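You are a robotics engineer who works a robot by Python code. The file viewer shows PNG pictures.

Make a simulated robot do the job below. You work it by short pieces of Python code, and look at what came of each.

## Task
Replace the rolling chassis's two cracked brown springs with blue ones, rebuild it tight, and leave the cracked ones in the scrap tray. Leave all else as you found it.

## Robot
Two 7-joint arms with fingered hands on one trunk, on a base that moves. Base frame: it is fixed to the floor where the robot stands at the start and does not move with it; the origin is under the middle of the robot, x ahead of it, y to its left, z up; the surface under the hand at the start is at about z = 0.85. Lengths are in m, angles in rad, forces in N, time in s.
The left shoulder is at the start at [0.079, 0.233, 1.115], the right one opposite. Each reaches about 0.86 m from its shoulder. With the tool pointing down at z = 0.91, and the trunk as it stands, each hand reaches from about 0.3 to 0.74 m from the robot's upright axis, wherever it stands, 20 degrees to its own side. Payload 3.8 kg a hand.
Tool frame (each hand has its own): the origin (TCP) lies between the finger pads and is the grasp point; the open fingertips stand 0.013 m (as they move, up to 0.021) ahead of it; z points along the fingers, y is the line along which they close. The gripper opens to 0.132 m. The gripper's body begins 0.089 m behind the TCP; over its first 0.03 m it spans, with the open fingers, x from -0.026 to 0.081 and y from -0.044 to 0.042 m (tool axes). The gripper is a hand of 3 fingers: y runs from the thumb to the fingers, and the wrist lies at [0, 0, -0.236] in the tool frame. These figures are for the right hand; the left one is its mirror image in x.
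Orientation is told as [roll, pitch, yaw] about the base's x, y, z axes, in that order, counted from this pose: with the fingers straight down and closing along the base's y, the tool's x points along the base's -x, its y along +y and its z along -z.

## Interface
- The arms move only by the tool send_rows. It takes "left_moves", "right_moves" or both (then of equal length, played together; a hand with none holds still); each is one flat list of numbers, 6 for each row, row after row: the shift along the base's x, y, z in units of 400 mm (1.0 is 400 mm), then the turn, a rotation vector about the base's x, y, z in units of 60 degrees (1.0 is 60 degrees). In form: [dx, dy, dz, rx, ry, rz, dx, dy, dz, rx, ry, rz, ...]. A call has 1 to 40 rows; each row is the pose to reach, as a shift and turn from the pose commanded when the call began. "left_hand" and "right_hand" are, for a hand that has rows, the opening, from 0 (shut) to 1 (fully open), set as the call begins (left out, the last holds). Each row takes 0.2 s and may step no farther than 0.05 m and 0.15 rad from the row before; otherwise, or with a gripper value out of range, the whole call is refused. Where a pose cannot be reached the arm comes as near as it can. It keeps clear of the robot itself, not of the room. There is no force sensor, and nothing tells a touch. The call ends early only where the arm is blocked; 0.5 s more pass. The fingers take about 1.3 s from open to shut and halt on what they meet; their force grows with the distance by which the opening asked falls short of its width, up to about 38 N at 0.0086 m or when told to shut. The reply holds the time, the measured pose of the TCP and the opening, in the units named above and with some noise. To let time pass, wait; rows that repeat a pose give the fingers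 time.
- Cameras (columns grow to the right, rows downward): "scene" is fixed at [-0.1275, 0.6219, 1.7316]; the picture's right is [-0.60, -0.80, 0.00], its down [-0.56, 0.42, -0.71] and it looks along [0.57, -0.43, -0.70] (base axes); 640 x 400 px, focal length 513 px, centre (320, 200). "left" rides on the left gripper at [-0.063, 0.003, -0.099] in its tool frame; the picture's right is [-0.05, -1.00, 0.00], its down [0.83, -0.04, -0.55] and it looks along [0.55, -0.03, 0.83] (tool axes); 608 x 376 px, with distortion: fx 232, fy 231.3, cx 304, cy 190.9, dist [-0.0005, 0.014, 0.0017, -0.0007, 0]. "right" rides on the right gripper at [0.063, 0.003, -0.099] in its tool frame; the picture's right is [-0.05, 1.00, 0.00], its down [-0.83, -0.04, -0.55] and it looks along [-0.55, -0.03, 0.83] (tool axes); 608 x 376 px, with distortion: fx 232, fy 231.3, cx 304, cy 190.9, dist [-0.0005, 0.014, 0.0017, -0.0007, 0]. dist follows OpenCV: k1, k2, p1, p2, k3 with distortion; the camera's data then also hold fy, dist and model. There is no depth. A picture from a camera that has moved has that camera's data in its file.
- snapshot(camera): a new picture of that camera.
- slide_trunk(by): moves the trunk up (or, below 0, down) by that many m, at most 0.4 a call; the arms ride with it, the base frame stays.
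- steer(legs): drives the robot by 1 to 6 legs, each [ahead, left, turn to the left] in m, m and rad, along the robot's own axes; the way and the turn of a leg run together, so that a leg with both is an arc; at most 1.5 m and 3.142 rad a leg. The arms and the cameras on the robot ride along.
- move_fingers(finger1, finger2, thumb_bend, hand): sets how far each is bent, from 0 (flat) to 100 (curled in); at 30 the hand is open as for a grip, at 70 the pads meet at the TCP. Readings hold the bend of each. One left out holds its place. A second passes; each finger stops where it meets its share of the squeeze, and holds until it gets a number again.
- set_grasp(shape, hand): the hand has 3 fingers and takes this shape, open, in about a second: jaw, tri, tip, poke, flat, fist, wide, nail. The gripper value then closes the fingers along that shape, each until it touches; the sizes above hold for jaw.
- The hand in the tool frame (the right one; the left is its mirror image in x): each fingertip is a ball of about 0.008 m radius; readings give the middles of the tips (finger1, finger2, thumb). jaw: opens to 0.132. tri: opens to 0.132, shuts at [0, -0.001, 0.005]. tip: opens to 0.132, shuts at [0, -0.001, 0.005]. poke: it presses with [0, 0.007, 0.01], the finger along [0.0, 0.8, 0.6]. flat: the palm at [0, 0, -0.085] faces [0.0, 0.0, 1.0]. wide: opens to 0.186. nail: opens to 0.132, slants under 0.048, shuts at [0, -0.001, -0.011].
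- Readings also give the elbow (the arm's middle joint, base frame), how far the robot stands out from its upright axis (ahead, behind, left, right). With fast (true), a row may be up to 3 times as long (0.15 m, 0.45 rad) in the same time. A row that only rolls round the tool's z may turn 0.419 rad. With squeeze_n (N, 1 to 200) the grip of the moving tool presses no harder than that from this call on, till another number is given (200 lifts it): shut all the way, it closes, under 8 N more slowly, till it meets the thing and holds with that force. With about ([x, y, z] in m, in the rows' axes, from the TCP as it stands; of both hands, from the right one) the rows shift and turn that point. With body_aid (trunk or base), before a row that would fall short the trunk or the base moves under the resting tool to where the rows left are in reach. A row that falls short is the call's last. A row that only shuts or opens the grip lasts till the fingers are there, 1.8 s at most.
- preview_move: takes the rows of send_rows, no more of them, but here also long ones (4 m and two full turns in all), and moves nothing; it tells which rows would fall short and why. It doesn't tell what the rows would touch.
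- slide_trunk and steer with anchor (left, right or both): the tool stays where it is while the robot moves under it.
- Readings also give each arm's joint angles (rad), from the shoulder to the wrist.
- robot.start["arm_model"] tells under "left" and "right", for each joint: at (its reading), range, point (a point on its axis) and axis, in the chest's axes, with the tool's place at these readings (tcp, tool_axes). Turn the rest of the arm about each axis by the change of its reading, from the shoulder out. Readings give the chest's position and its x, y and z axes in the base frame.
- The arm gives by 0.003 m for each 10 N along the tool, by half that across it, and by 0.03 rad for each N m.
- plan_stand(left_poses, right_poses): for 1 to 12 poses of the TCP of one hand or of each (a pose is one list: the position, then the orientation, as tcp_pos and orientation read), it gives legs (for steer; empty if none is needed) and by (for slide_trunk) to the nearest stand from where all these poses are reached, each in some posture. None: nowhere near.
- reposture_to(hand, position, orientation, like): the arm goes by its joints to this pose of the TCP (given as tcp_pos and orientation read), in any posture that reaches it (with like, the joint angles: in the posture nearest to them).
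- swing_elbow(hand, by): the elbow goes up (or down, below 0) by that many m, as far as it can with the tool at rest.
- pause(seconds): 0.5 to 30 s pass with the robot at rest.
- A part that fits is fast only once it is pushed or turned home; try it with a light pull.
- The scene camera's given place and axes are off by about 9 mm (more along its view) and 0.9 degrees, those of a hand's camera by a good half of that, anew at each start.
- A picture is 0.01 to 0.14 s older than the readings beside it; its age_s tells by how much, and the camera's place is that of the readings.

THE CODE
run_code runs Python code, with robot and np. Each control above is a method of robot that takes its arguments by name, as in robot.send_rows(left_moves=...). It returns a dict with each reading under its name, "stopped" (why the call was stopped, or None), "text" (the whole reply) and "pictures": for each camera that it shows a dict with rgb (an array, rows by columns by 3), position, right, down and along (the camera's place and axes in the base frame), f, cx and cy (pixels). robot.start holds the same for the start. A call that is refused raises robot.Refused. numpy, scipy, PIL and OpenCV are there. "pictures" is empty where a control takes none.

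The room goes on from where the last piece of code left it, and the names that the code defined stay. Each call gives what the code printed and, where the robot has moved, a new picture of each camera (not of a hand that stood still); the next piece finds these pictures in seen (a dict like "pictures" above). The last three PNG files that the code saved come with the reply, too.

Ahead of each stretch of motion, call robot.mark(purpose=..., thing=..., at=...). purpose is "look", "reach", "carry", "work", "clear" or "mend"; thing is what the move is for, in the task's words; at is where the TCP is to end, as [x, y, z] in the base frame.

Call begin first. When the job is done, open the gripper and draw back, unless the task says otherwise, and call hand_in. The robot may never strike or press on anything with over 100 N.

Request:
begin()

```text
The code runs in /workdir/runs/start0.
time: 0.0
left_tcp_pos: [0.5222, 0.2504, 1.1147]
left_orientation: [0.001, 0.0, 0.003]
left_gripper_width: 0.1321
left_shape: jaw
left_bend: [30.0, 30.0, 30.0]
left_fingertips: [[-0.0121, 0.0737, 0.0049], [0.012, 0.0738, 0.0042], [-0.0011, -0.075, 0.0039]]
left_joint angles: [2.248, 1.248, -1.271, 1.456, -1.225, 1.923, -0.785]
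left_elbow: [0.309, 0.4287, 1.2399]
right_tcp_pos: [0.4303, -0.2071, 1.0533]
right_orientation: [0.0, 0.0, -0.002]
right_gripper_width: 0.132
right_shape: jaw
right_bend: [30.0, 30.0, 30.0]
right_fingertips: [[0.0119, 0.0746, 0.0054], [-0.0117, 0.0743, 0.0053], [0.0001, -0.0751, 0.004]]
right_joint angles: [1.894, 1.283, -0.857, 1.96, 1.925, -1.927, -0.358]
right_elbow: [0.3097, -0.4559, 1.1766]
trunk travel left (down, up): [-0.4, 0.082]
robot x, y, heading: [0.002, -0.0031, -0.001]
stands out: [0.61, 0.28, 0.494, 0.526]
chest position: [0.0341, -0.0003, 1.1001]
chest axes: [[0.9148, 0.0, -0.4039], [0.0, 1.0, 0.0], [0.4039, 0.0, 0.9148]]
at 0 s; pictures: scene, right, left
```

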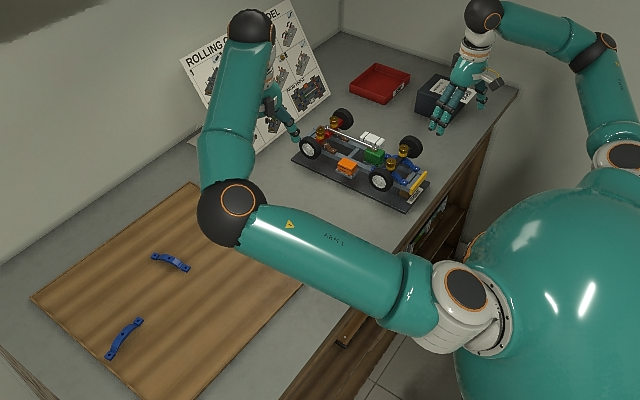

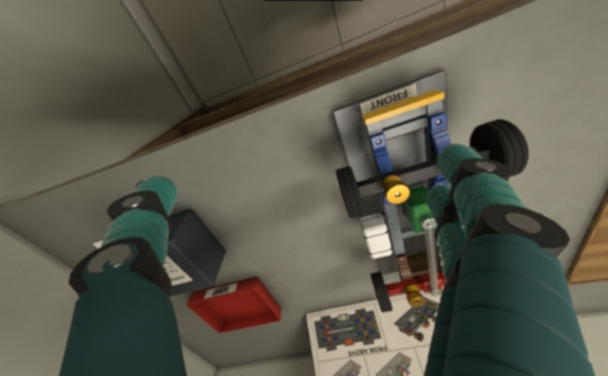

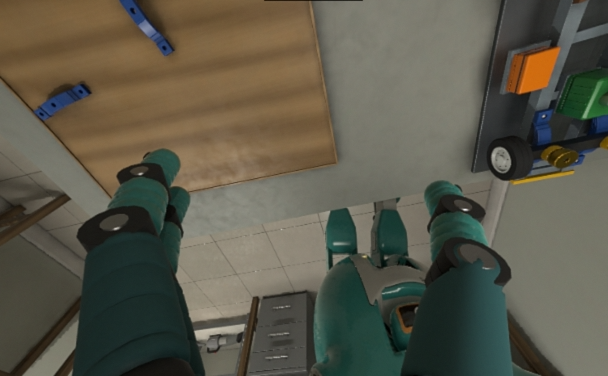

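```python
import numpy as np, cv2, os
from PIL import Image
print(os.getcwd())
print(robot.start.keys())
for k,v in robot.start['pictures'].items():
    print(k,{a:(b if a!='rgb' else b.shape) for a,b in v.items()})
def zoom(p,box,s,name):
    im=Image.fromarray(p['rgb'] if isinstance(p,dict) else p).crop(box)
    im=im.resize((int(im.width*s),int(im.height*s)),Image.LANCZOS); im.save(name)
P=robot.start['pictures']
zoom(P['scene'],(270,80,450,230),6,'a.png')
zoom(P['scene'],(170,0,350,160),6,'b.png')
zoom(P['right'],(290,50,550,376),4,'c.png')
print(robot.start['arm_model'])
```

```text
/workdir/runs/start0
dict_keys(['stopped', 'text', 'time', 'left_tcp_pos', 'left_orientation', 'left_gripper_width', 'left_shape', 'left_bend', 'left_fingertips', 'left_joint angles', 'left_elbow', 'right_tcp_pos', 'right_orientation', 'right_gripper_width', 'right_shape', 'right_bend', 'right_fingertips', 'right_joint angles', 'right_elbow', 'trunk travel left (down, up)', 'robot x, y, heading', 'stands out', 'chest position', 'chest axes', 'pictures', 'arm_model'])
scene {'position': array([-0.1275,  0.6219,  1.7316]), 'right': array([-0.5969, -0.8023,  0.    ]), 'down': array([-0.563 ,  0.4188, -0.7125]), 'along': array([ 0.5716, -0.4252, -0.7017]), 'f': 513.1, 'cx': 320.0, 'cy': 200.0, 'age_s': 0.086, 'rgb': (400, 640, 3)}
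right {'position': array([ 0.3678, -0.2033,  1.1528]), 'right': array([5.220e-02, 9.986e-01, 3.000e-04]), 'down': array([ 0.8305, -0.0436,  0.5554]), 'along': array([ 0.5547, -0.0288, -0.8315]), 'f': 232.0, 'cx': 304.0, 'cy': 190.9, 'fy': 231.3, 'dist': array([-0.0005,  0.014 ,  0.0017, -0.0007,  0.    ]), 'model': 'radial', 'age_s': 0.072, 'rgb': (376, 608, 3)}
left {'position': array([0.5852, 0.2538, 1.2129]), 'right': array([ 5.290e-02, -9.986e-01,  8.000e-04]), 'down': array([-0.8311, -0.0436,  0.5544]), 'along': array([-0.5536, -0.03  , -0.8323]), 'f': 232.0, 'cx': 304.0, 'cy': 190.9, 'fy': 231.3, 'dist': array([-0.0005,  0.014 ,  0.0017, -0.0007,  0.    ]), 'model': 'radial', 'age_s': 0.094, 'rgb': (376, 608, 3)}
{'left': {'at': [2.24798, 1.24826, -1.26973, 1.4563, -1.22522, 1.92318, -0.7854], 'range': [[-1.15192, 2.96706], [-0.40143, 2.56563], [-2.56563, 2.56563], [0.03491, 2.51327], [-2.86234, 2.86234], [-2.00713, 2.00713], [-3.00197, 3.00197]], 'point': [[0.02, 0.1739, 0.0], [0.0359, 0.2331, 0.0317], [0.0798, 0.2977, 0.0887], [0.1948, 0.4265, 0.237], [0.2513, 0.3856, 0.3083], [0.346, 0.2514, 0.4266], [0.3682, 0.2514, 0.3763]], 'axis': [[0.0, -0.9553, -0.2955], [-0.6266, -0.2303, 0.7445], [-0.4544, -0.6682, -0.5891], [0.7862, 0.0102, -0.6179], [-0.4681, 0.6627, -0.5846], [0.646, 0.708, 0.2854], [-0.4044, 0.0002, 0.9146]], 'slides': [False, False, False, False, False, False, False], 'tcp': [0.4416, 0.2514, 0.2104], 'tool_axes': [[-0.9146, -0.0013, -0.4044], [-0.0011, 1.0, -0.0007], [0.4044, -0.0002, -0.9146]]}, 'right': {'at': [1.89421, 1.28317, -0.85748, 1.96035, 1.92457, -1.92772, -0.35814], 'range': [[-1.15192, 2.96706], [-0.40143, 2.56563], [-2.56563, 2.56563], [0.03491, 2.51327], [-2.86234, 2.86234], [-2.00713, 2.00713], [-3.00197, 3.00197]], 'point': [[0.02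, -0.1739, 0.0], [0.0393, -0.235, 0.0257], [0.0902, -0.3068, 0.0657], [0.2203, -0.4555, 0.1788], [0.2543, -0.3851, 0.2407], [0.2867, -0.2077, 0.3324], [0.3089, -0.2076, 0.282]], 'axis': [[0.0, -0.9553, 0.2955], [0.3178, -0.2802, -0.9058], [0.5256, -0.7431, 0.4143], [-0.7567, -0.1858, 0.6268], [0.1601, 0.8769, 0.4532], [0.8567, -0.3515, 0.3774], [0.4034, 0.0008, -0.915]], 'slides': [False, False, False, False, False, False, False], 'tcp': [0.382, -0.2075, 0.1161], 'tool_axes': [[-0.915, 0.001, -0.4034], [0.0005, 1.0, 0.0011], [0.4034, 0.0008, -0.915]]}}
at 0 s; pictures: a.png, b.png, c.png
```

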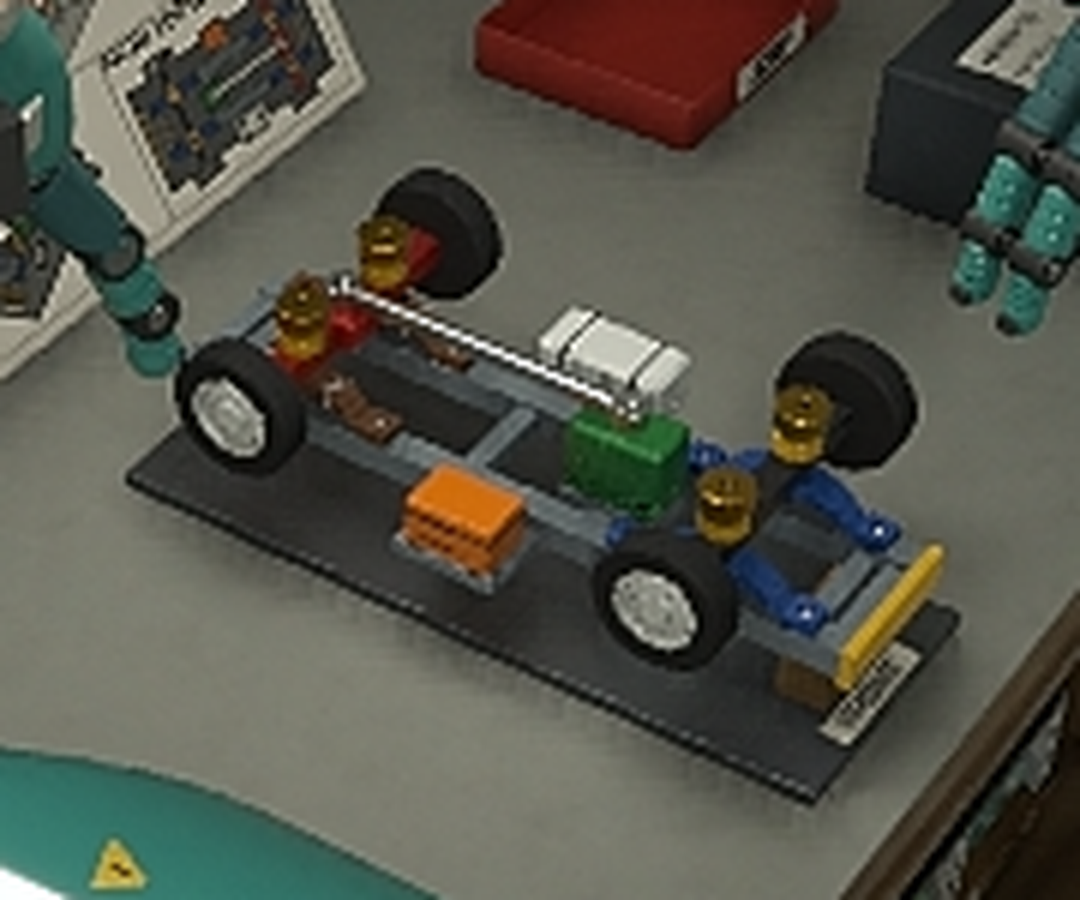

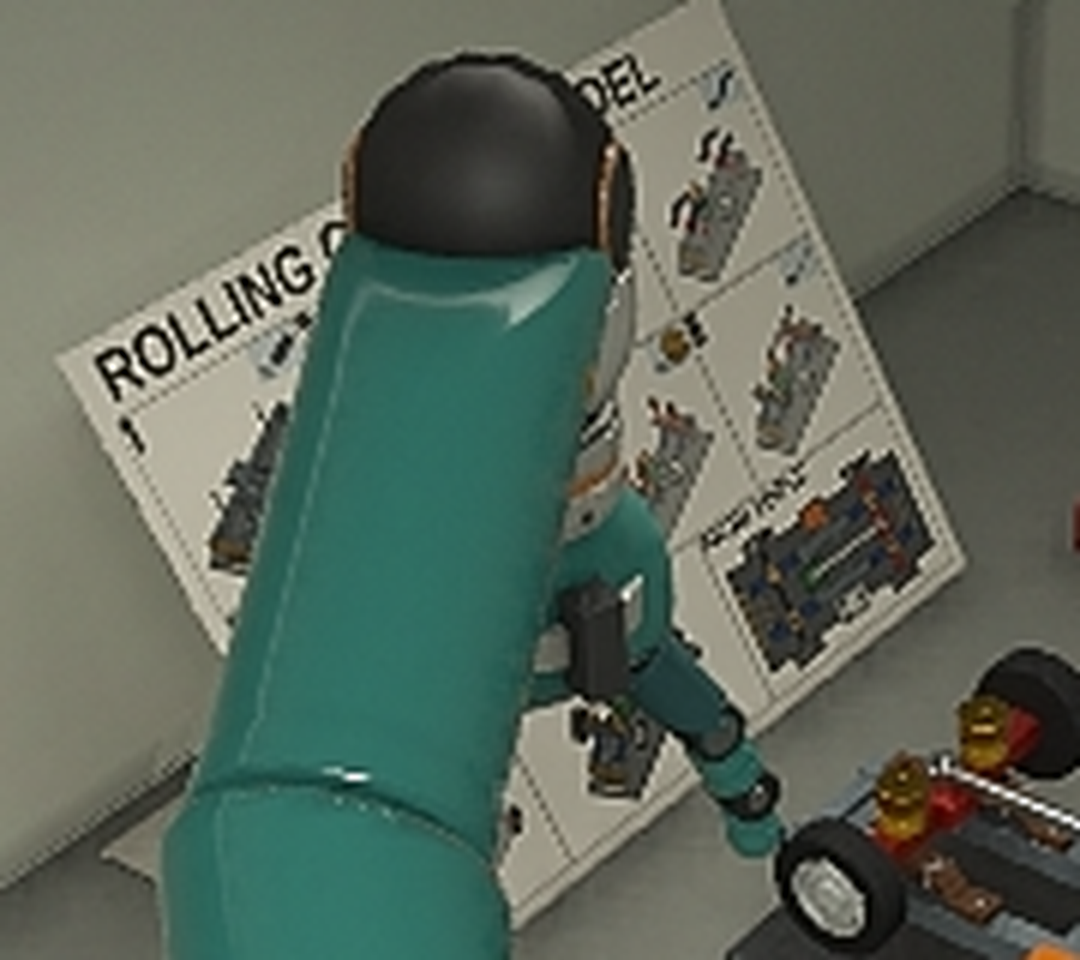

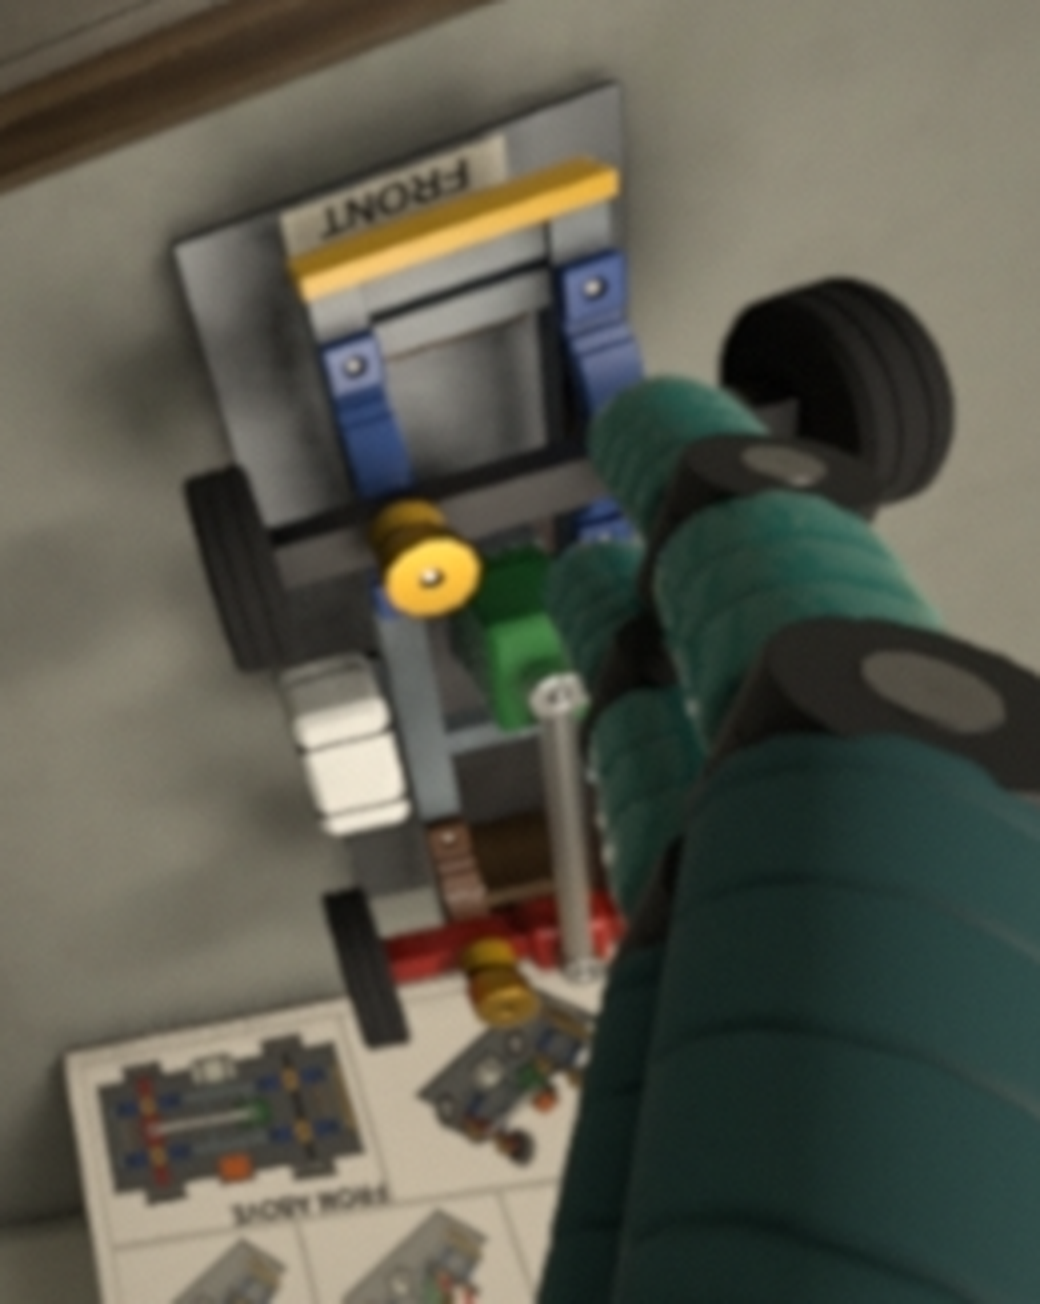

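```python
def snap(cam,n=1):
    ps=[robot.snapshot(camera=cam)['pictures'][cam] for i in range(n)]
    p=dict(ps[-1]); p['rgb']=np.clip(np.mean([q['rgb'].astype(float) for q in ps],0)+.5,0,255).astype(np.uint8)
    for k in ['position','right','down','along']:
        p[k]=np.mean([q[k] for q in ps],0)
    return p
def Kd(p):
    K=np.array([[p['f'],0,p['cx']],[0,p.get('fy',p['f']),p['cy']],[0,0,1.]])
    return K,np.array(p.get('dist',np.zeros(5)),float)
def Rm(p):
    R=np.array([p['right'],p['down'],p['along']],float)
    u,s,vt=np.linalg.svd(R); return u@vt
def ray(p,u,v):
    K,d=Kd(p); x,y=cv2.undistortPoints(np.array([[[u,v]]],float),K,d)[0,0]
    r=Rm(p).T@np.array([x,y,1.]); return np.array(p['position'],float),r/np.linalg.norm(r)
def onz(p,u,v,z):
    o,r=ray(p,u,v); return o+r*(z-o[2])/r[2]
def proj(p,X):
    K,d=Kd(p); X=np.atleast_2d(np.array(X,float)); Xc=(X-p['position'])@Rm(p).T
    return cv2.projectPoints(Xc,np.zeros(3),np.zeros(3),K,d)[0][:,0]
def tri(*obs):
    A=np.zeros((3,3));b=np.zeros(3);rs=[]
    for p,u,v in obs:
        o,r=ray(p,u,v);M=np.eye(3)-np.outer(r,r);A+=M;b+=M@o;rs.append((o,M))
    X=np.linalg.solve(A,b); return X,[round(float(np.linalg.norm(M@(X-o))),4) for o,M in rs]
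np.set_printoptions(precision=4,suppress=True)
S0=snap('scene',8);R0=snap('right',8);L0=snap('left',8)
zoom(S0,(280,90,440,220),8,'a.png')
zoom(L0,(458,0,608,200),6,'b.png')
zoom(R0,(0,130,460,376),3,'c.png')
print(tri((S0,270+430/6,80+0),(R0,397,194)))
for n,a,b in [('front cap R',(270+801/6,80+405/6),(290+431/4,50+577/4)),('rear cap R',(270+384/6,80+232/6),(290+506/4,50+1003/4)),('shaft f',(270+632/6,80+405/6),(290+557/4,50+695/4)),('shaft r',(270+343/6,80+287/6),(290+583/4,50+970/4)),('plate',(270+960/6,80+615/6),(290+175/4,50+245/4)),('plate2',(270+815/6,80+797/6),(290+618/4,50+85/4))]:
    print(n,tri((S0,*a),(R0,*b)))
for n,a in [('blue1',(171,262)),('blue2',(125,338)),('tray',(380,85)),('box',(440,105)),('sheetBL',(190,143)),('sheetBR',(331,94)),('board1',(191,182)),('board2',(30,298)),('board3',(303,286))]:
    print(n,onz(S0,*a,0.85))
```

```text
(array([ 0.6015, -0.0773,  1.0163]), [0.1161, 0.1161])
front cap R (array([ 0.5174, -0.1115,  0.9571]), [0.0081, 0.0081])
rear cap R (array([ 0.7153, -0.0507,  0.9552]), [0.0051, 0.0051])
shaft f (array([ 0.5663, -0.0641,  0.9492]), [0.0067, 0.0067])
shaft r (array([ 0.705 , -0.0209,  0.9473]), [0.0037, 0.0037])
plate (array([ 0.4567, -0.1663,  0.8598]), [0.0106, 0.0106])
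plate2 (array([ 0.4168, -0.0432,  0.8611]), [0.0087, 0.0087])
blue1 [0.63   0.4634 0.85  ]
blue2 [0.5111 0.6143 0.85  ]
tray [ 0.894  -0.3751  0.85  ]
box [ 0.7022 -0.4464  0.85  ]
sheetBL [0.9847 0.2417 0.85  ]
sheetBR [ 0.9459 -0.2191  0.85  ]
board1 [0.8384 0.3115 0.85  ]
board2 [0.7159 0.7358 0.85  ]
board3 [0.4062 0.2692 0.85  ]
at 0 s; pictures: a.png, b.png, c.png
```

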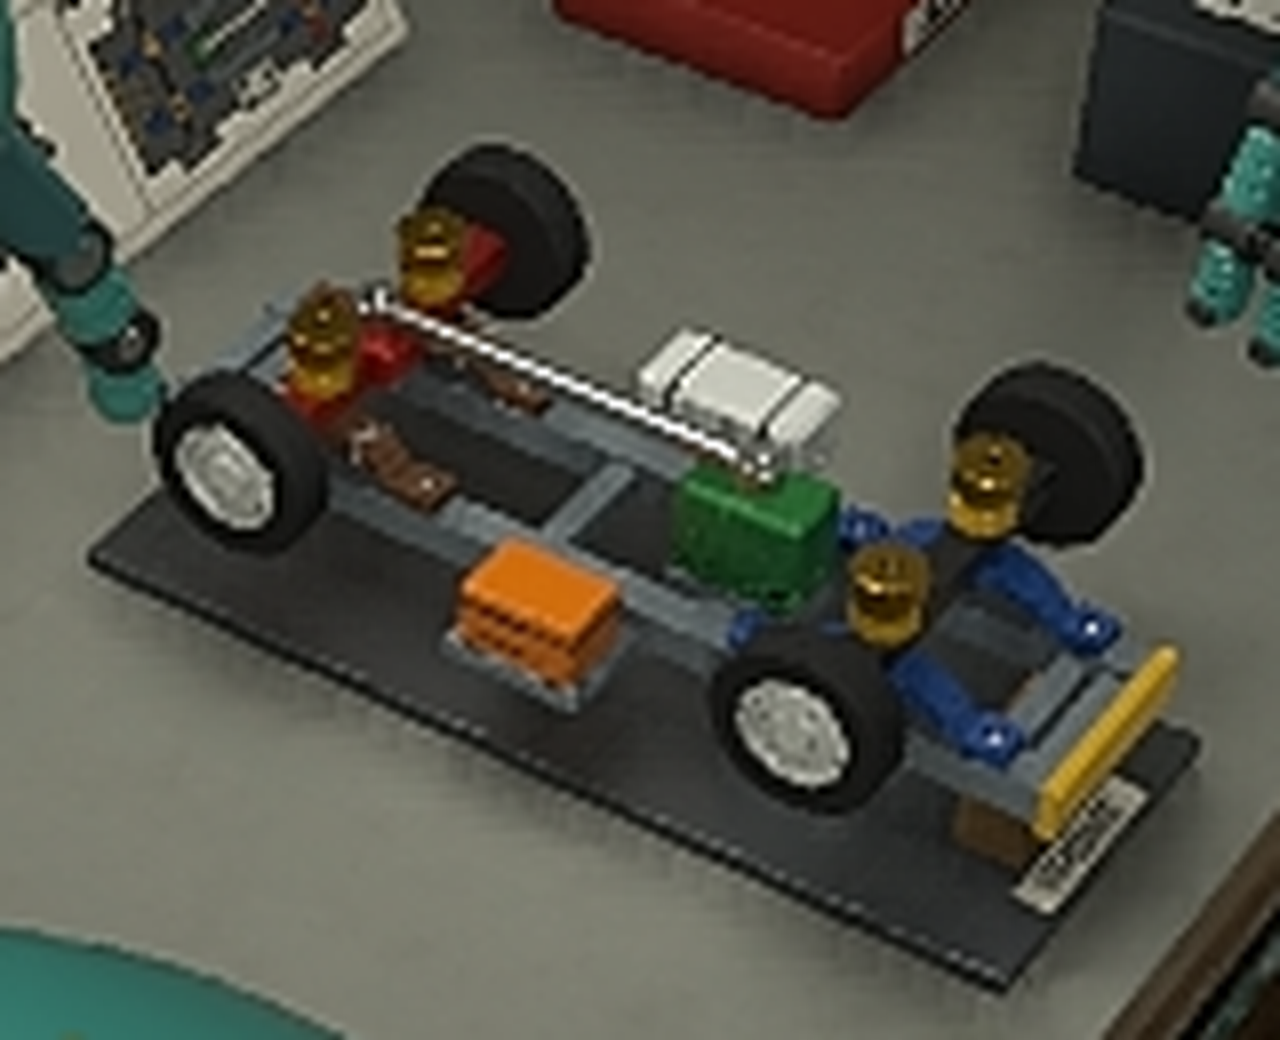

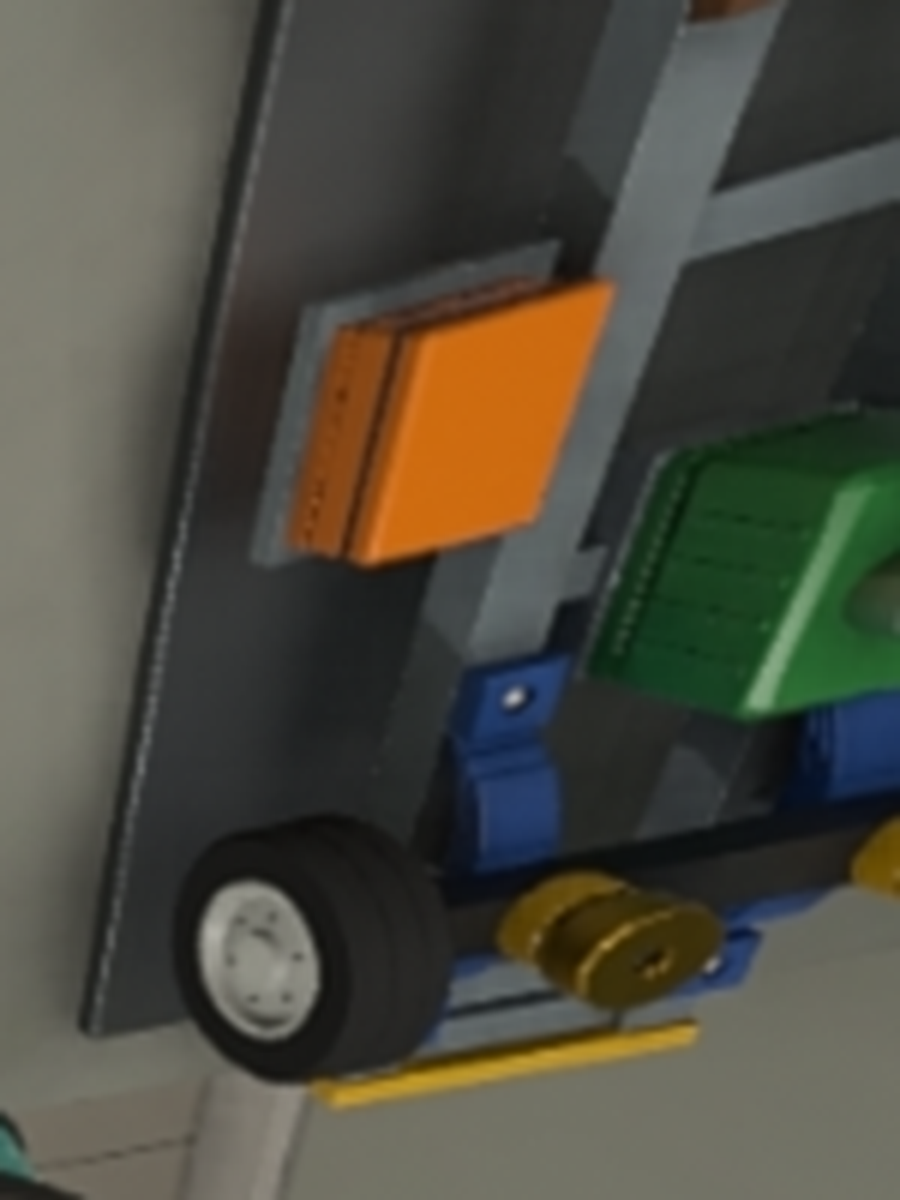

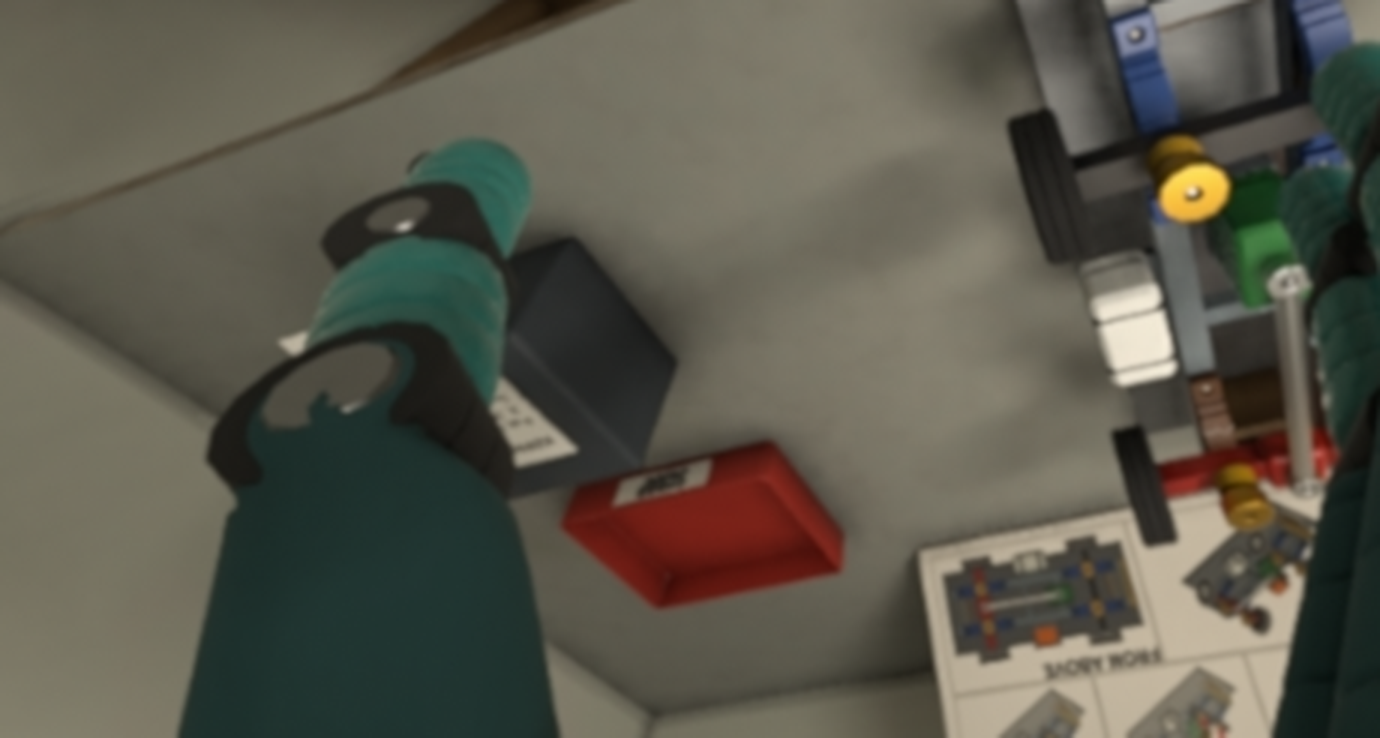

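```python
zoom(S0,(400,50,530,150),8,'a.png')
zoom(S0,(80,230,240,380),6,'b.png')
zoom(L0,(0,0,608,376),2,'c.png')
for a in [(275,400),(395,245),(518,90),(340,32),(0,262)]: print('S',a,onz(S0,*a,0.85))
for a in [(190,237),(330,209),(490,180)]: print('L',a,onz(L0,*a,0.85))
for a in [(125,160),(210,108),(320,70),(500,12)]: print('R',a,onz(R0,*a,0.85))
for a in [(340,210),(390,205),(340,250)]: print('L base',a,onz(L0,*a,0.2))
y=0.3
print(robot.plan_stand(right_poses=[[0.72,-0.05,0.9,0,0,y],[0.70,0.02,0.9,0,0,y],[0.72,-0.05,1.02,0,0,y]])['text'])
print(robot.plan_stand(left_poses=[[0.72,-0.05,0.9,0,0,y],[0.70,0.02,0.9,0,0,y],[0.72,-0.05,1.02,0,0,y],[0.63,0.46,0.87,0,0,y],[0.51,0.61,0.87,0,0,y]])['text'])
print(robot.plan_stand(right_poses=[[0.72,-0.05,0.9,0,0,y],[0.70,0.02,0.9,0,0,y],[0.72,-0.05,1.02,0,0,y],[0.87,-0.37,0.88,0,0,y]])['text'])
print(robot.preview_move(right_moves=[(0.72-.43)/.4,(-0.05+.207)/.4,(1.02-1.053)/.4,0,0,y/1.047])['text'])
print(robot.preview_move(right_moves=[(0.87-.43)/.4,(-0.37+.207)/.4,(0.88-1.053)/.4,0,0,y/1.047])['text'])
```

```text
S (275, 400) [0.2366 0.4494 0.85  ]
S (395, 245) [0.3743 0.0384 0.85  ]
S (518, 90) [ 0.6144 -0.7024  0.85  ]
S (340, 32) [ 1.2515 -0.4954  0.85  ]
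S (0, 262) [0.8526 0.7626 0.85  ]
L (190, 237) [0.2114 0.4801 0.85  ]
L (330, 209) [0.3033 0.1869 0.85  ]
L (490, 180) [ 0.3859 -0.0953  0.85  ]
R (125, 160) [ 0.5026 -0.4669  0.85  ]
R (210, 108) [ 0.437  -0.3259  0.85  ]
R (320, 70) [ 0.4011 -0.1863  0.85  ]
R (500, 12) [ 0.3595 -0.002   0.85  ]
L base (340, 210) [-0.2056  0.0109  0.2   ]
L base (390, 205) [-0.1563 -0.2575  0.2   ]
L base (340, 250) [-0.5257 -0.0337  0.2   ]
legs: [[0.075, 0.0, 0.0], [0.0, 0.0, 0.524]]
by: 0.0
legs: [[0.075, 0.0, 0.0], [0.0, 0.0, -0.524]]
by: 0.0
legs: [[0.15, -0.225, 0.0], [0.0, 0.0, 1.047]]
by: 0.0
right hand would fall short: row 1 (row 1: the arm is stretched; short by 0.064 m and 0.052 rad; no clear posture reaches the last pose from here; it does with the base 0.2 m ahead and 0.0 to the left; it does with the tool turned by [0.157, -0.506, 0.0] rad about the base axes; with body_aid the robot looks for a place from which the rows are in reach)
right fingertips at the last pose, as now bent (base frame): [[0.687, 0.017, 1.015], [0.71, 0.024, 1.015], [0.742, -0.122, 1.016]]
right hand would fall short: row 1 (row 1: the arm is stretched; short by 0.2 m and 0.122 rad; no clear posture reaches the last pose from here; it does with the base 0.3 m ahead and 0.0 to the left; with body_aid the robot looks for a place from which the rows are in reach)
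right fingertips at the last pose, as now bent (base frame): [[0.837, -0.303, 0.875], [0.86, -0.296, 0.875], [0.892, -0.442, 0.876]]
at 0 s; pictures: scene, a.png, b.png, c.png
```

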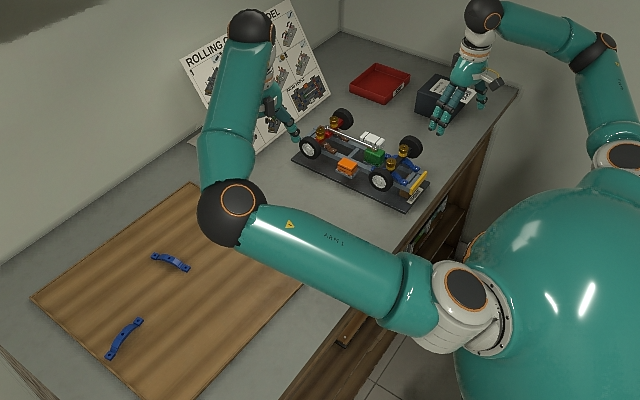

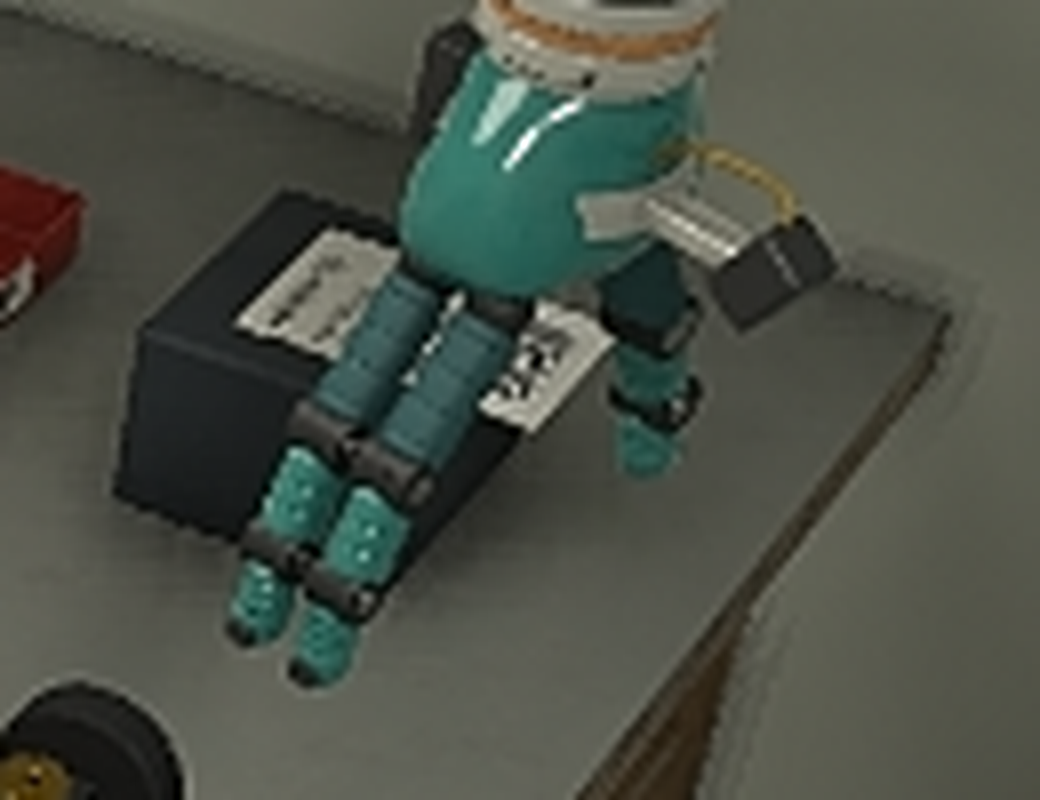

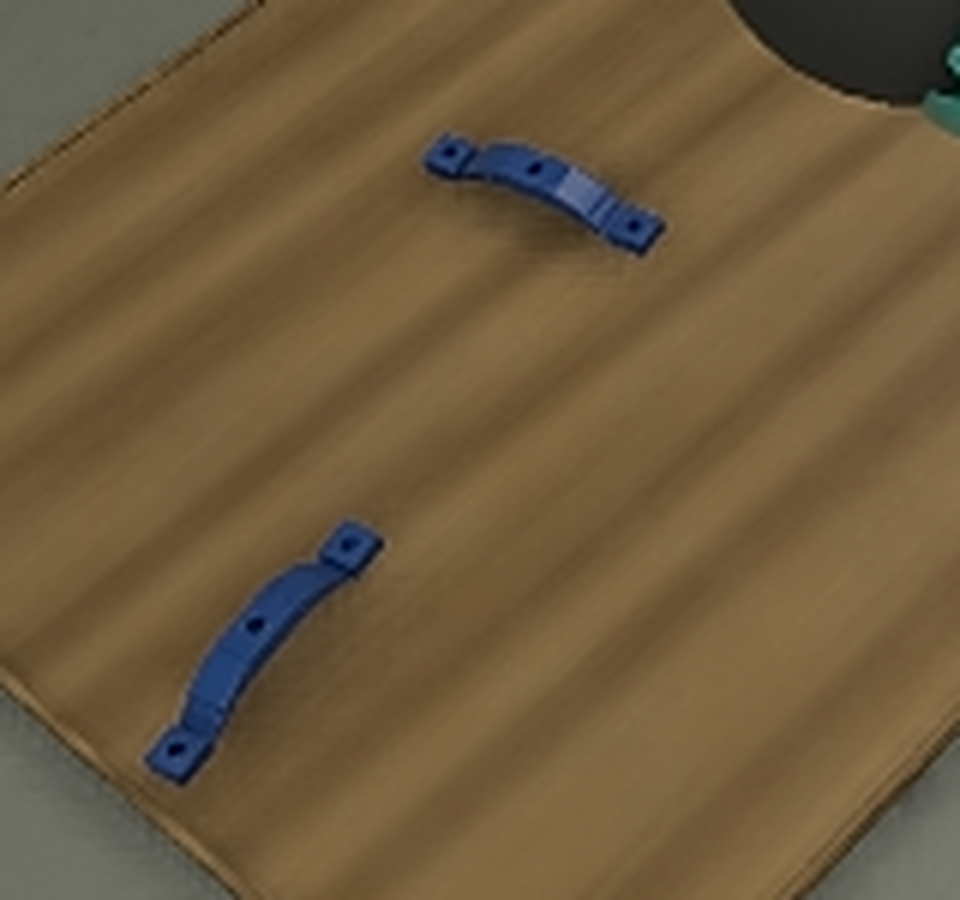

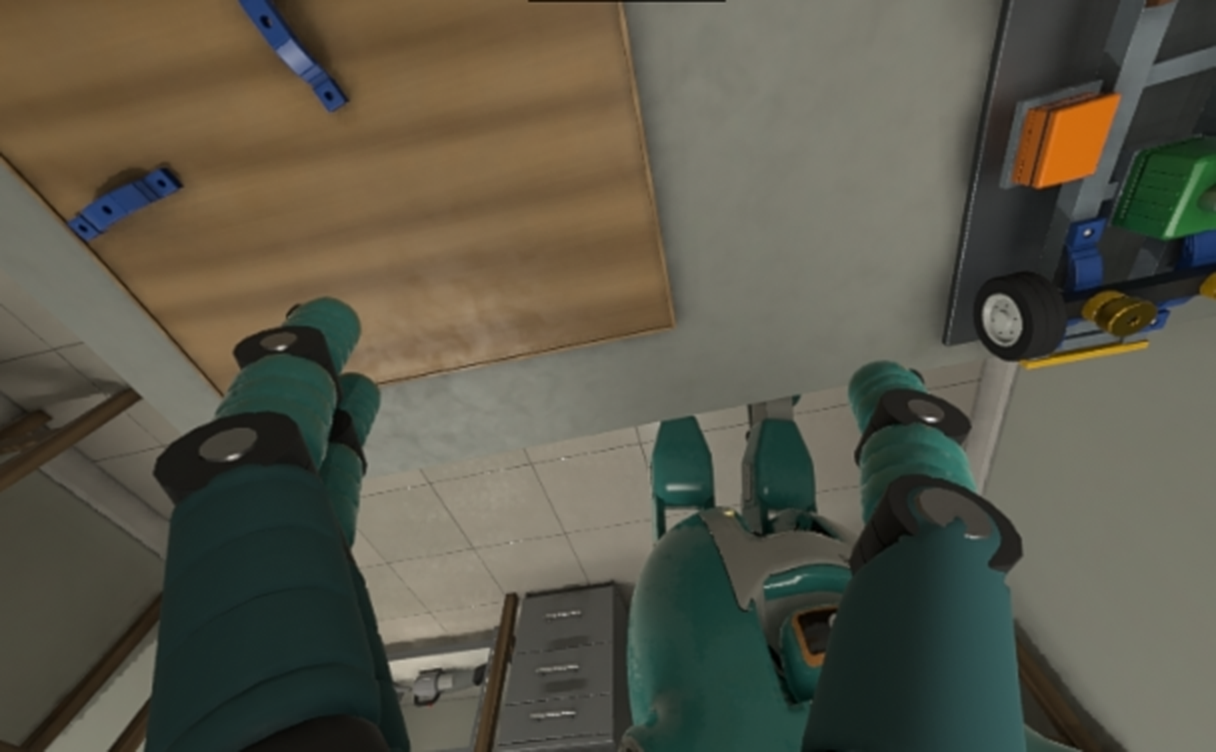

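```python
from scipy.spatial.transform import Rotation as Ro
from scipy.optimize import least_squares
def overlay(p,pts,box,s,name,gain=1.0,col=(255,0,0),r=2):
    im=np.array(Image.fromarray(np.clip(p['rgb']*gain,0,255).astype(np.uint8)).crop(box).resize((int((box[2]-box[0])*s),int((box[3]-box[1])*s)),Image.BICUBIC))
    if len(pts):
        for u,v in proj(p,pts):
            if abs(u)<5000 and abs(v)<5000: cv2.circle(im,(int(round((u+.5-box[0])*s-.5)),int(round((v+.5-box[1])*s-.5))),r,col,-1)
    Image.fromarray(im).save(name)
a=np.linspace(0,6.28,60)
overlay(S0,np.r_[np.c_[.28*np.cos(a),.28*np.sin(a),0*a],np.c_[.18*np.cos(a),.18*np.sin(a),0*a]],(300,180,560,400),4,'a.png',2.0)
overlay(R0,np.r_[np.c_[.28*np.cos(a),.28*np.sin(a),0*a]],(100,0,500,130),3,'b.png',1.5)
zoom(L0,(290,180,450,340),6,'c.png')
rs=[robot.snapshot(camera='scene') for i in range(8)]
print(rs[0].keys())
print(rs[0]['text'])
AM=robot.start['arm_model']
def fk(h,q):
    m=AM[h];T=np.eye(4);pts=[]
    for i in range(7):
        ax=np.array(m['axis'][i]);ax=ax/np.linalg.norm(ax);p=np.array(m['point'][i])
        pts.append(T[:3,:3]@p+T[:3,3])
        R=Ro.from_rotvec(ax*(q[i]-m['at'][i])).as_matrix();M=np.eye(4);M[:3,:3]=R;M[:3,3]=p-R@p;T=T@M
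    return T[:3,:3]@m['tcp']+T[:3,3],T[:3,:3]@np.array(m['tool_axes']).T,np.array(pts)
CH=np.array(robot.start['chest position']);CA=np.array(robot.start['chest axes']).T
for h in ['left','right']:
    p,R,pts=fk(h,robot.start[h+'_joint angles']);print(CH+CA@p,CA@R,CH+pts@CA.T)
```

```text
dict_keys(['stopped', 'text', 'taken', 'pictures'])
taken
[0.5231 0.2512 1.1139] [[-1.     -0.0021 -0.0004]
 [-0.0021  1.      0.0003]
 [ 0.0004  0.0003 -1.    ]] [[0.0524 0.1736 1.092 ]
 [0.0797 0.2328 1.1146]
 [0.1429 0.2974 1.149 ]
 [0.3081 0.4261 1.2382]
 [0.3886 0.3852 1.2805]
 [0.5232 0.2511 1.3503]
 [0.5231 0.2511 1.2953]]
[ 0.4305 -0.2075  1.0521] [[-1.      0.001  -0.0006]
 [ 0.0011  1.      0.0021]
 [ 0.0006  0.0021 -1.    ]] [[ 0.0524 -0.1742  1.092 ]
 [ 0.0804 -0.2353  1.1077]
 [ 0.1432 -0.3071  1.1238]
 [ 0.3079 -0.4558  1.1746]
 [ 0.364  -0.3854  1.2176]
 [ 0.4307 -0.208   1.2885]
 [ 0.4306 -0.2079  1.2334]]
at 0 s; pictures: a.png, b.png, c.png
```

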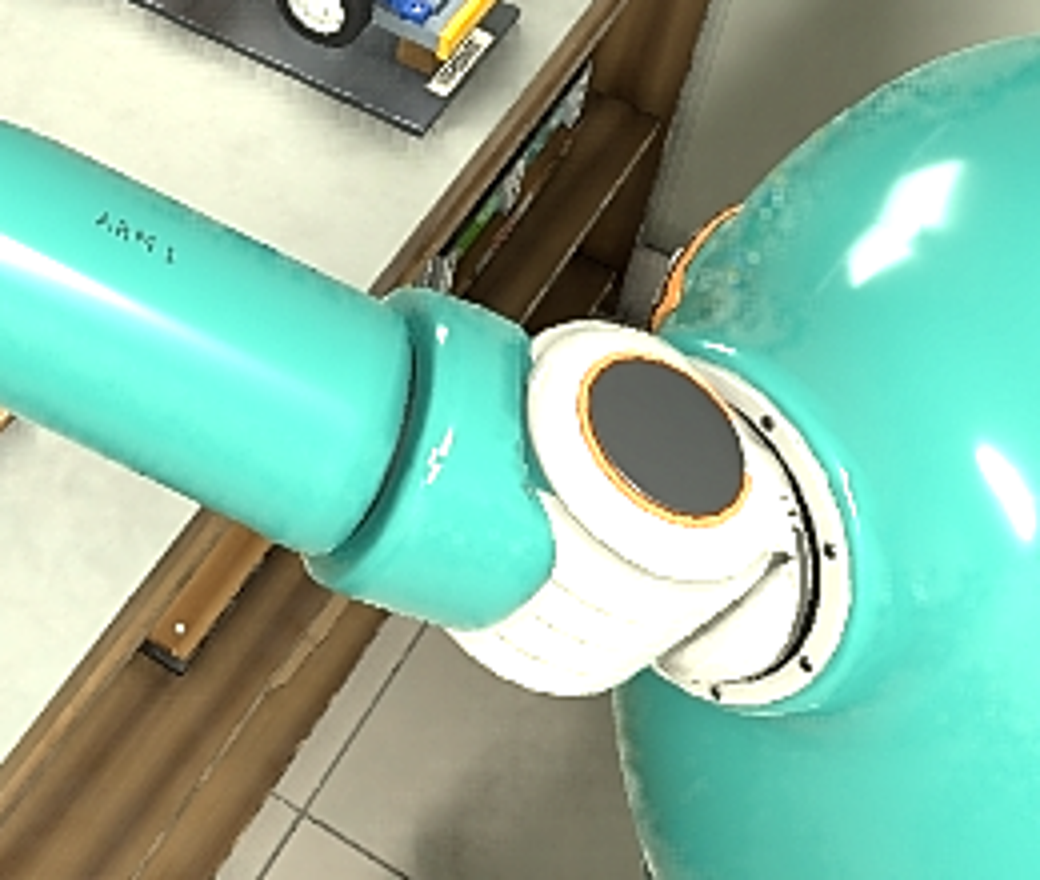

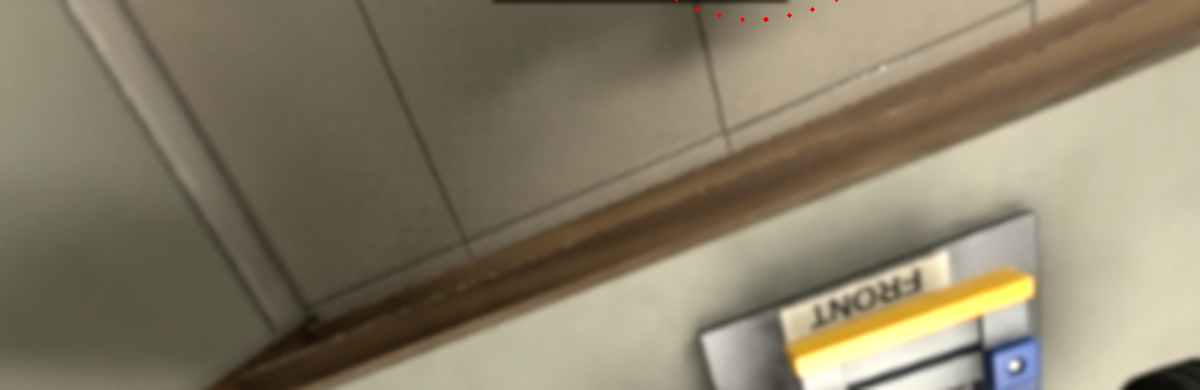

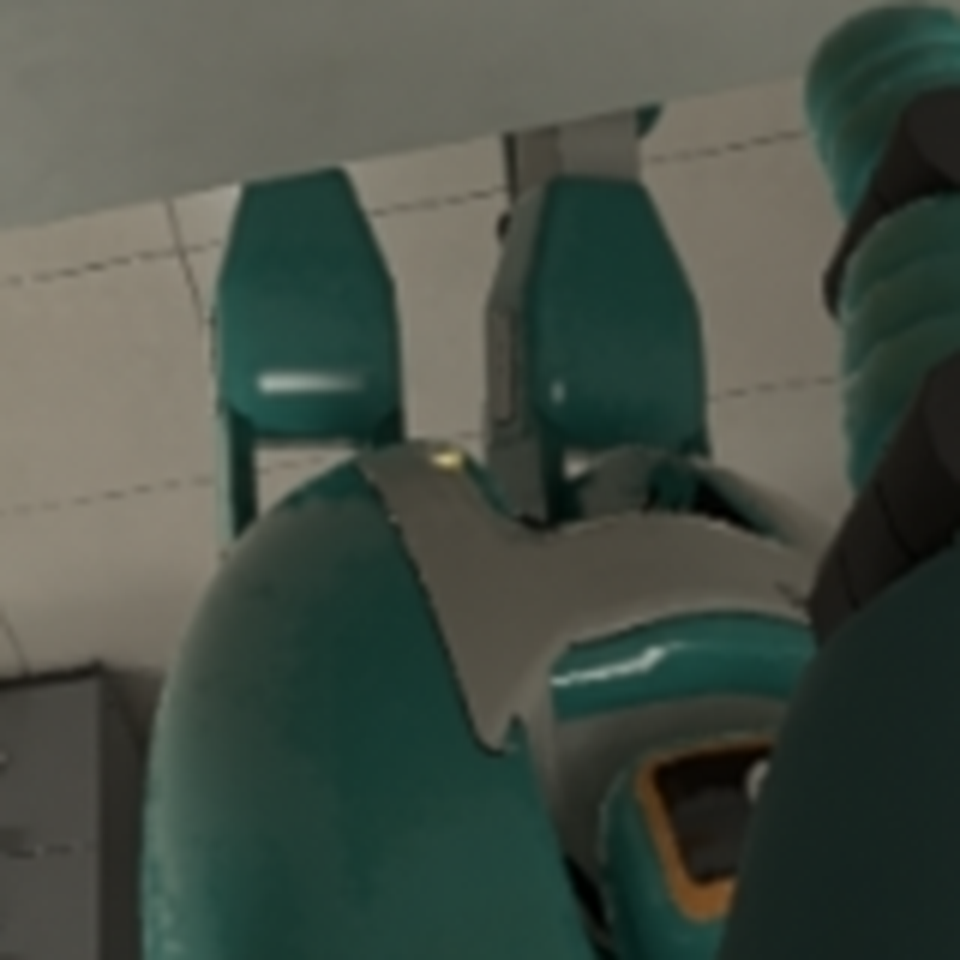

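```python
TH=np.radians(17.0); N=np.array([np.cos(TH),np.sin(TH),0]); T=np.array([-np.sin(TH),np.cos(TH),0]); Z=np.array([0,0,1.])
def nt(X): X=np.array(X); return np.stack([X@N,X@T,X[...,2]],-1)
def W(n,t,z): return n*N+t*T+z*Z
for a in [(343,51),(257,85),(445,10),(204,104),(140,0)]: print('floor',a,nt(onz(R0,*a,0)))
for a in [(0,205),(125,160),(210,110),(320,70),(500,13)]: print('edge',a,nt(onz(R0,*a,0.85)))
for a in [(190,237),(330,209),(490,180)]: print('L',a,nt(onz(L0,*a,0.85)))
for a in [(133,11),(165,48),(81,91),(41,114)]: print('blue',a,nt(onz(L0,*a,0.86)))
for a in [(258,277),(281,319),(219,332),(188,304)]: print('tray',a,nt(onz(R0,*a,0.878)))
R00=np.diag([-1.,1,-1])
def Rt(yaw,pitch=0,roll=0): return Ro.from_euler('xyz',[roll,pitch,yaw]).as_matrix()@R00
def ik(h,pos,R,base,q0=None,ch=None,ca=None):
    bx,by,bh=base;Rb=Ro.from_euler('z',bh).as_matrix()
    ch=CH if ch is None else ch; ca=CA if ca is None else ca
    pc=ca.T@(Rb.T@(np.array(pos)-[bx,by,0])-ch);Rc=ca.T@Rb.T@R
    m=AM[h];lo,hi=np.array(m['range']).T;q0=np.array(m['at'] if q0 is None else q0)
    def f(q):
        p,Rr,_=fk(h,q);return np.r_[(p-pc)*10,Ro.from_matrix(Rr@Rc.T).as_rotvec()*2,(q-q0)*0.003]
    s=least_squares(f,np.clip(q0,lo+.02,hi-.02),bounds=(lo+.01,hi-.01))
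    return s.x,np.linalg.norm(s.fun[:3])/10,np.linalg.norm(s.fun[3:6])/2
for bn,bt in [(0.12,-0.17),(0.14,-0.17),(0.14,-0.2)]:
    b=W(bn,bt,0);base=(b[0],b[1],TH);print('base',bn,bt)
    for h,nm,p,y in [('left','sprR up',(0.675,-0.255,1.0),TH),('left','sprR',(0.675,-0.255,0.91),TH),('left','axle+',(0.675,-0.22,1.02),TH+1.57),('left','axle-',(0.675,-0.22,1.02),TH-1.57),('left','b1',(0.72,0.255,0.87),TH+.3),('left','b2',(0.645,0.425,0.87),TH-1.2),('left','b2up',(0.645,0.425,0.95),TH-1.2),('right','sprL up',(0.675,-0.185,1.0),TH),('right','tray',(0.70,-0.6,0.9),TH),('right','trayup',(0.70,-0.6,0.95),TH)]:
        q,e,er=ik(h,W(*p),Rt(y),base);print(h,nm,np.round(q,2),round(e,4),round(er,3))
```

```text
floor (343, 51) [ 0.3972 -0.1629  0.    ]
floor (257, 85) [ 0.3926 -0.5668  0.    ]
floor (445, 10) [0.403  0.2438 0.    ]
floor (204, 104) [ 0.382  -0.8418  0.    ]
floor (140, 0) [-0.0236 -0.8506 -0.    ]
edge (0, 205) [ 0.343  -0.8284  0.85  ]
edge (125, 160) [ 0.3441 -0.5934  0.85  ]
edge (210, 110) [ 0.3248 -0.4408  0.85  ]
edge (320, 70) [ 0.3291 -0.2954  0.85  ]
edge (500, 13) [ 0.3441 -0.1069  0.85  ]
L (190, 237) [0.3425 0.3974 0.85  ]
L (330, 209) [0.3447 0.0901 0.85  ]
L (490, 180) [ 0.3411 -0.204   0.85  ]
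blue (133, 11) [0.7059 0.2629 0.86  ]
blue (165, 48) [0.6646 0.248  0.86  ]
blue (81, 91) [0.6454 0.3899 0.86  ]
blue (41, 114) [0.6312 0.4684 0.86  ]
tray (258, 277) [ 0.6194 -0.5134  0.878 ]
tray (281, 319) [ 0.7732 -0.5317  0.878 ]
tray (219, 332) [ 0.7755 -0.6925  0.878 ]
tray (188, 304) [ 0.65   -0.6906  0.878 ]
base 0.12 -0.17
left sprR up [ 2.26  0.35 -1.36  0.9  -1.33  1.68 -0.52] 0.0 0.0
left sprR [ 2.12  0.34 -1.41  1.   -1.41  1.55 -0.47] 0.0 0.0
left axle+ [ 2.32  0.47 -1.47  1.01 -1.21  1.65  1.04] 0.0 0.0
left axle- [ 2.23  0.45 -1.28  1.01 -1.37  1.74 -2.07] 0.0 0.0
left b1 [ 1.78  1.3  -1.42  1.15 -1.39  1.45 -1.04] 0.0 0.0
left b2 [ 1.63  1.54 -1.4   1.   -1.3   1.43 -2.95] 0.0 0.0
left b2up [ 1.8   1.57 -1.39  0.96 -1.35  1.61 -2.96] 0.0 0.0
right sprL up [ 2.06  0.62 -1.11  1.25  1.64 -1.82 -0.47] 0.0 0.0
right tray [ 1.61  1.35 -1.05  1.25  1.6  -1.63 -1.29] 0.0 0.0
right trayup [ 1.7   1.35 -1.03  1.22  1.61 -1.73 -1.3 ] 0.0 0.0
base 0.14 -0.17
left sprR up [ 2.26  0.39 -1.36  1.03 -1.32  1.67 -0.43] 0.0 0.0
left sprR [ 2.12  0.38 -1.4   1.12 -1.41  1.54 -0.38] 0.0 0.0
left axle+ [ 2.34  0.52 -1.48  1.14 -1.18  1.62  1.12] 0.0 0.0
left axle- [ 2.22  0.49 -1.27  1.14 -1.36  1.74 -1.98] 0.0 0.0
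left b1 [ 1.78  1.37 -1.43  1.27 -1.38  1.43 -0.98] 0.0 0.0
left b2 [ 1.63  1.62 -1.44  1.12 -1.28  1.39 -2.91] 0.0 0.0
left b2up [ 1.8   1.65 -1.42  1.08 -1.33  1.59 -2.92] 0.0 0.0
right sprL up [ 2.05  0.65 -1.1   1.36  1.65 -1.82 -0.39] 0.0 0.0
right tray [ 1.57  1.41 -1.03  1.36  1.62 -1.61 -1.24] 0.0 0.0
right trayup [ 1.66  1.42 -1.01  1.33  1.64 -1.72 -1.25] 0.0 0.0
base 0.14 -0.2
left sprR up [ 2.24  0.49 -1.35  1.15 -1.31  1.67 -0.41] 0.0 0.0
left sprR [ 2.09  0.48 -1.4   1.24 -1.42  1.54 -0.37] 0.0 0.0
left axle+ [ 2.33  0.61 -1.49  1.24 -1.18  1.61  1.12] 0.0 0.0
left axle- [ 2.2   0.58 -1.26  1.24 -1.36  1.75 -1.98] 0.0 0.0
left b1 [ 1.76  1.39 -1.44  1.2  -1.37  1.43 -1.08] 0.0 0.0
left b2 [ 1.23  1.52 -0.76  0.97 -1.56  1.58 -2.99] 0.0009 0.007
left b2up [ 1.45  1.57 -0.85  0.95 -1.56  1.72 -2.99] 0.0024 0.018
right sprL up [ 2.08  0.56 -1.11  1.28  1.65 -1.81 -0.38] 0.0 0.0
right tray [ 1.58  1.38 -1.03  1.42  1.62 -1.62 -1.15] 0.0 0.0
right trayup [ 1.67  1.39 -1.01  1.39  1.64 -1.73 -1.16] 0.0 0.0
at 0 s; pictures: none, as the robot has not moved
```

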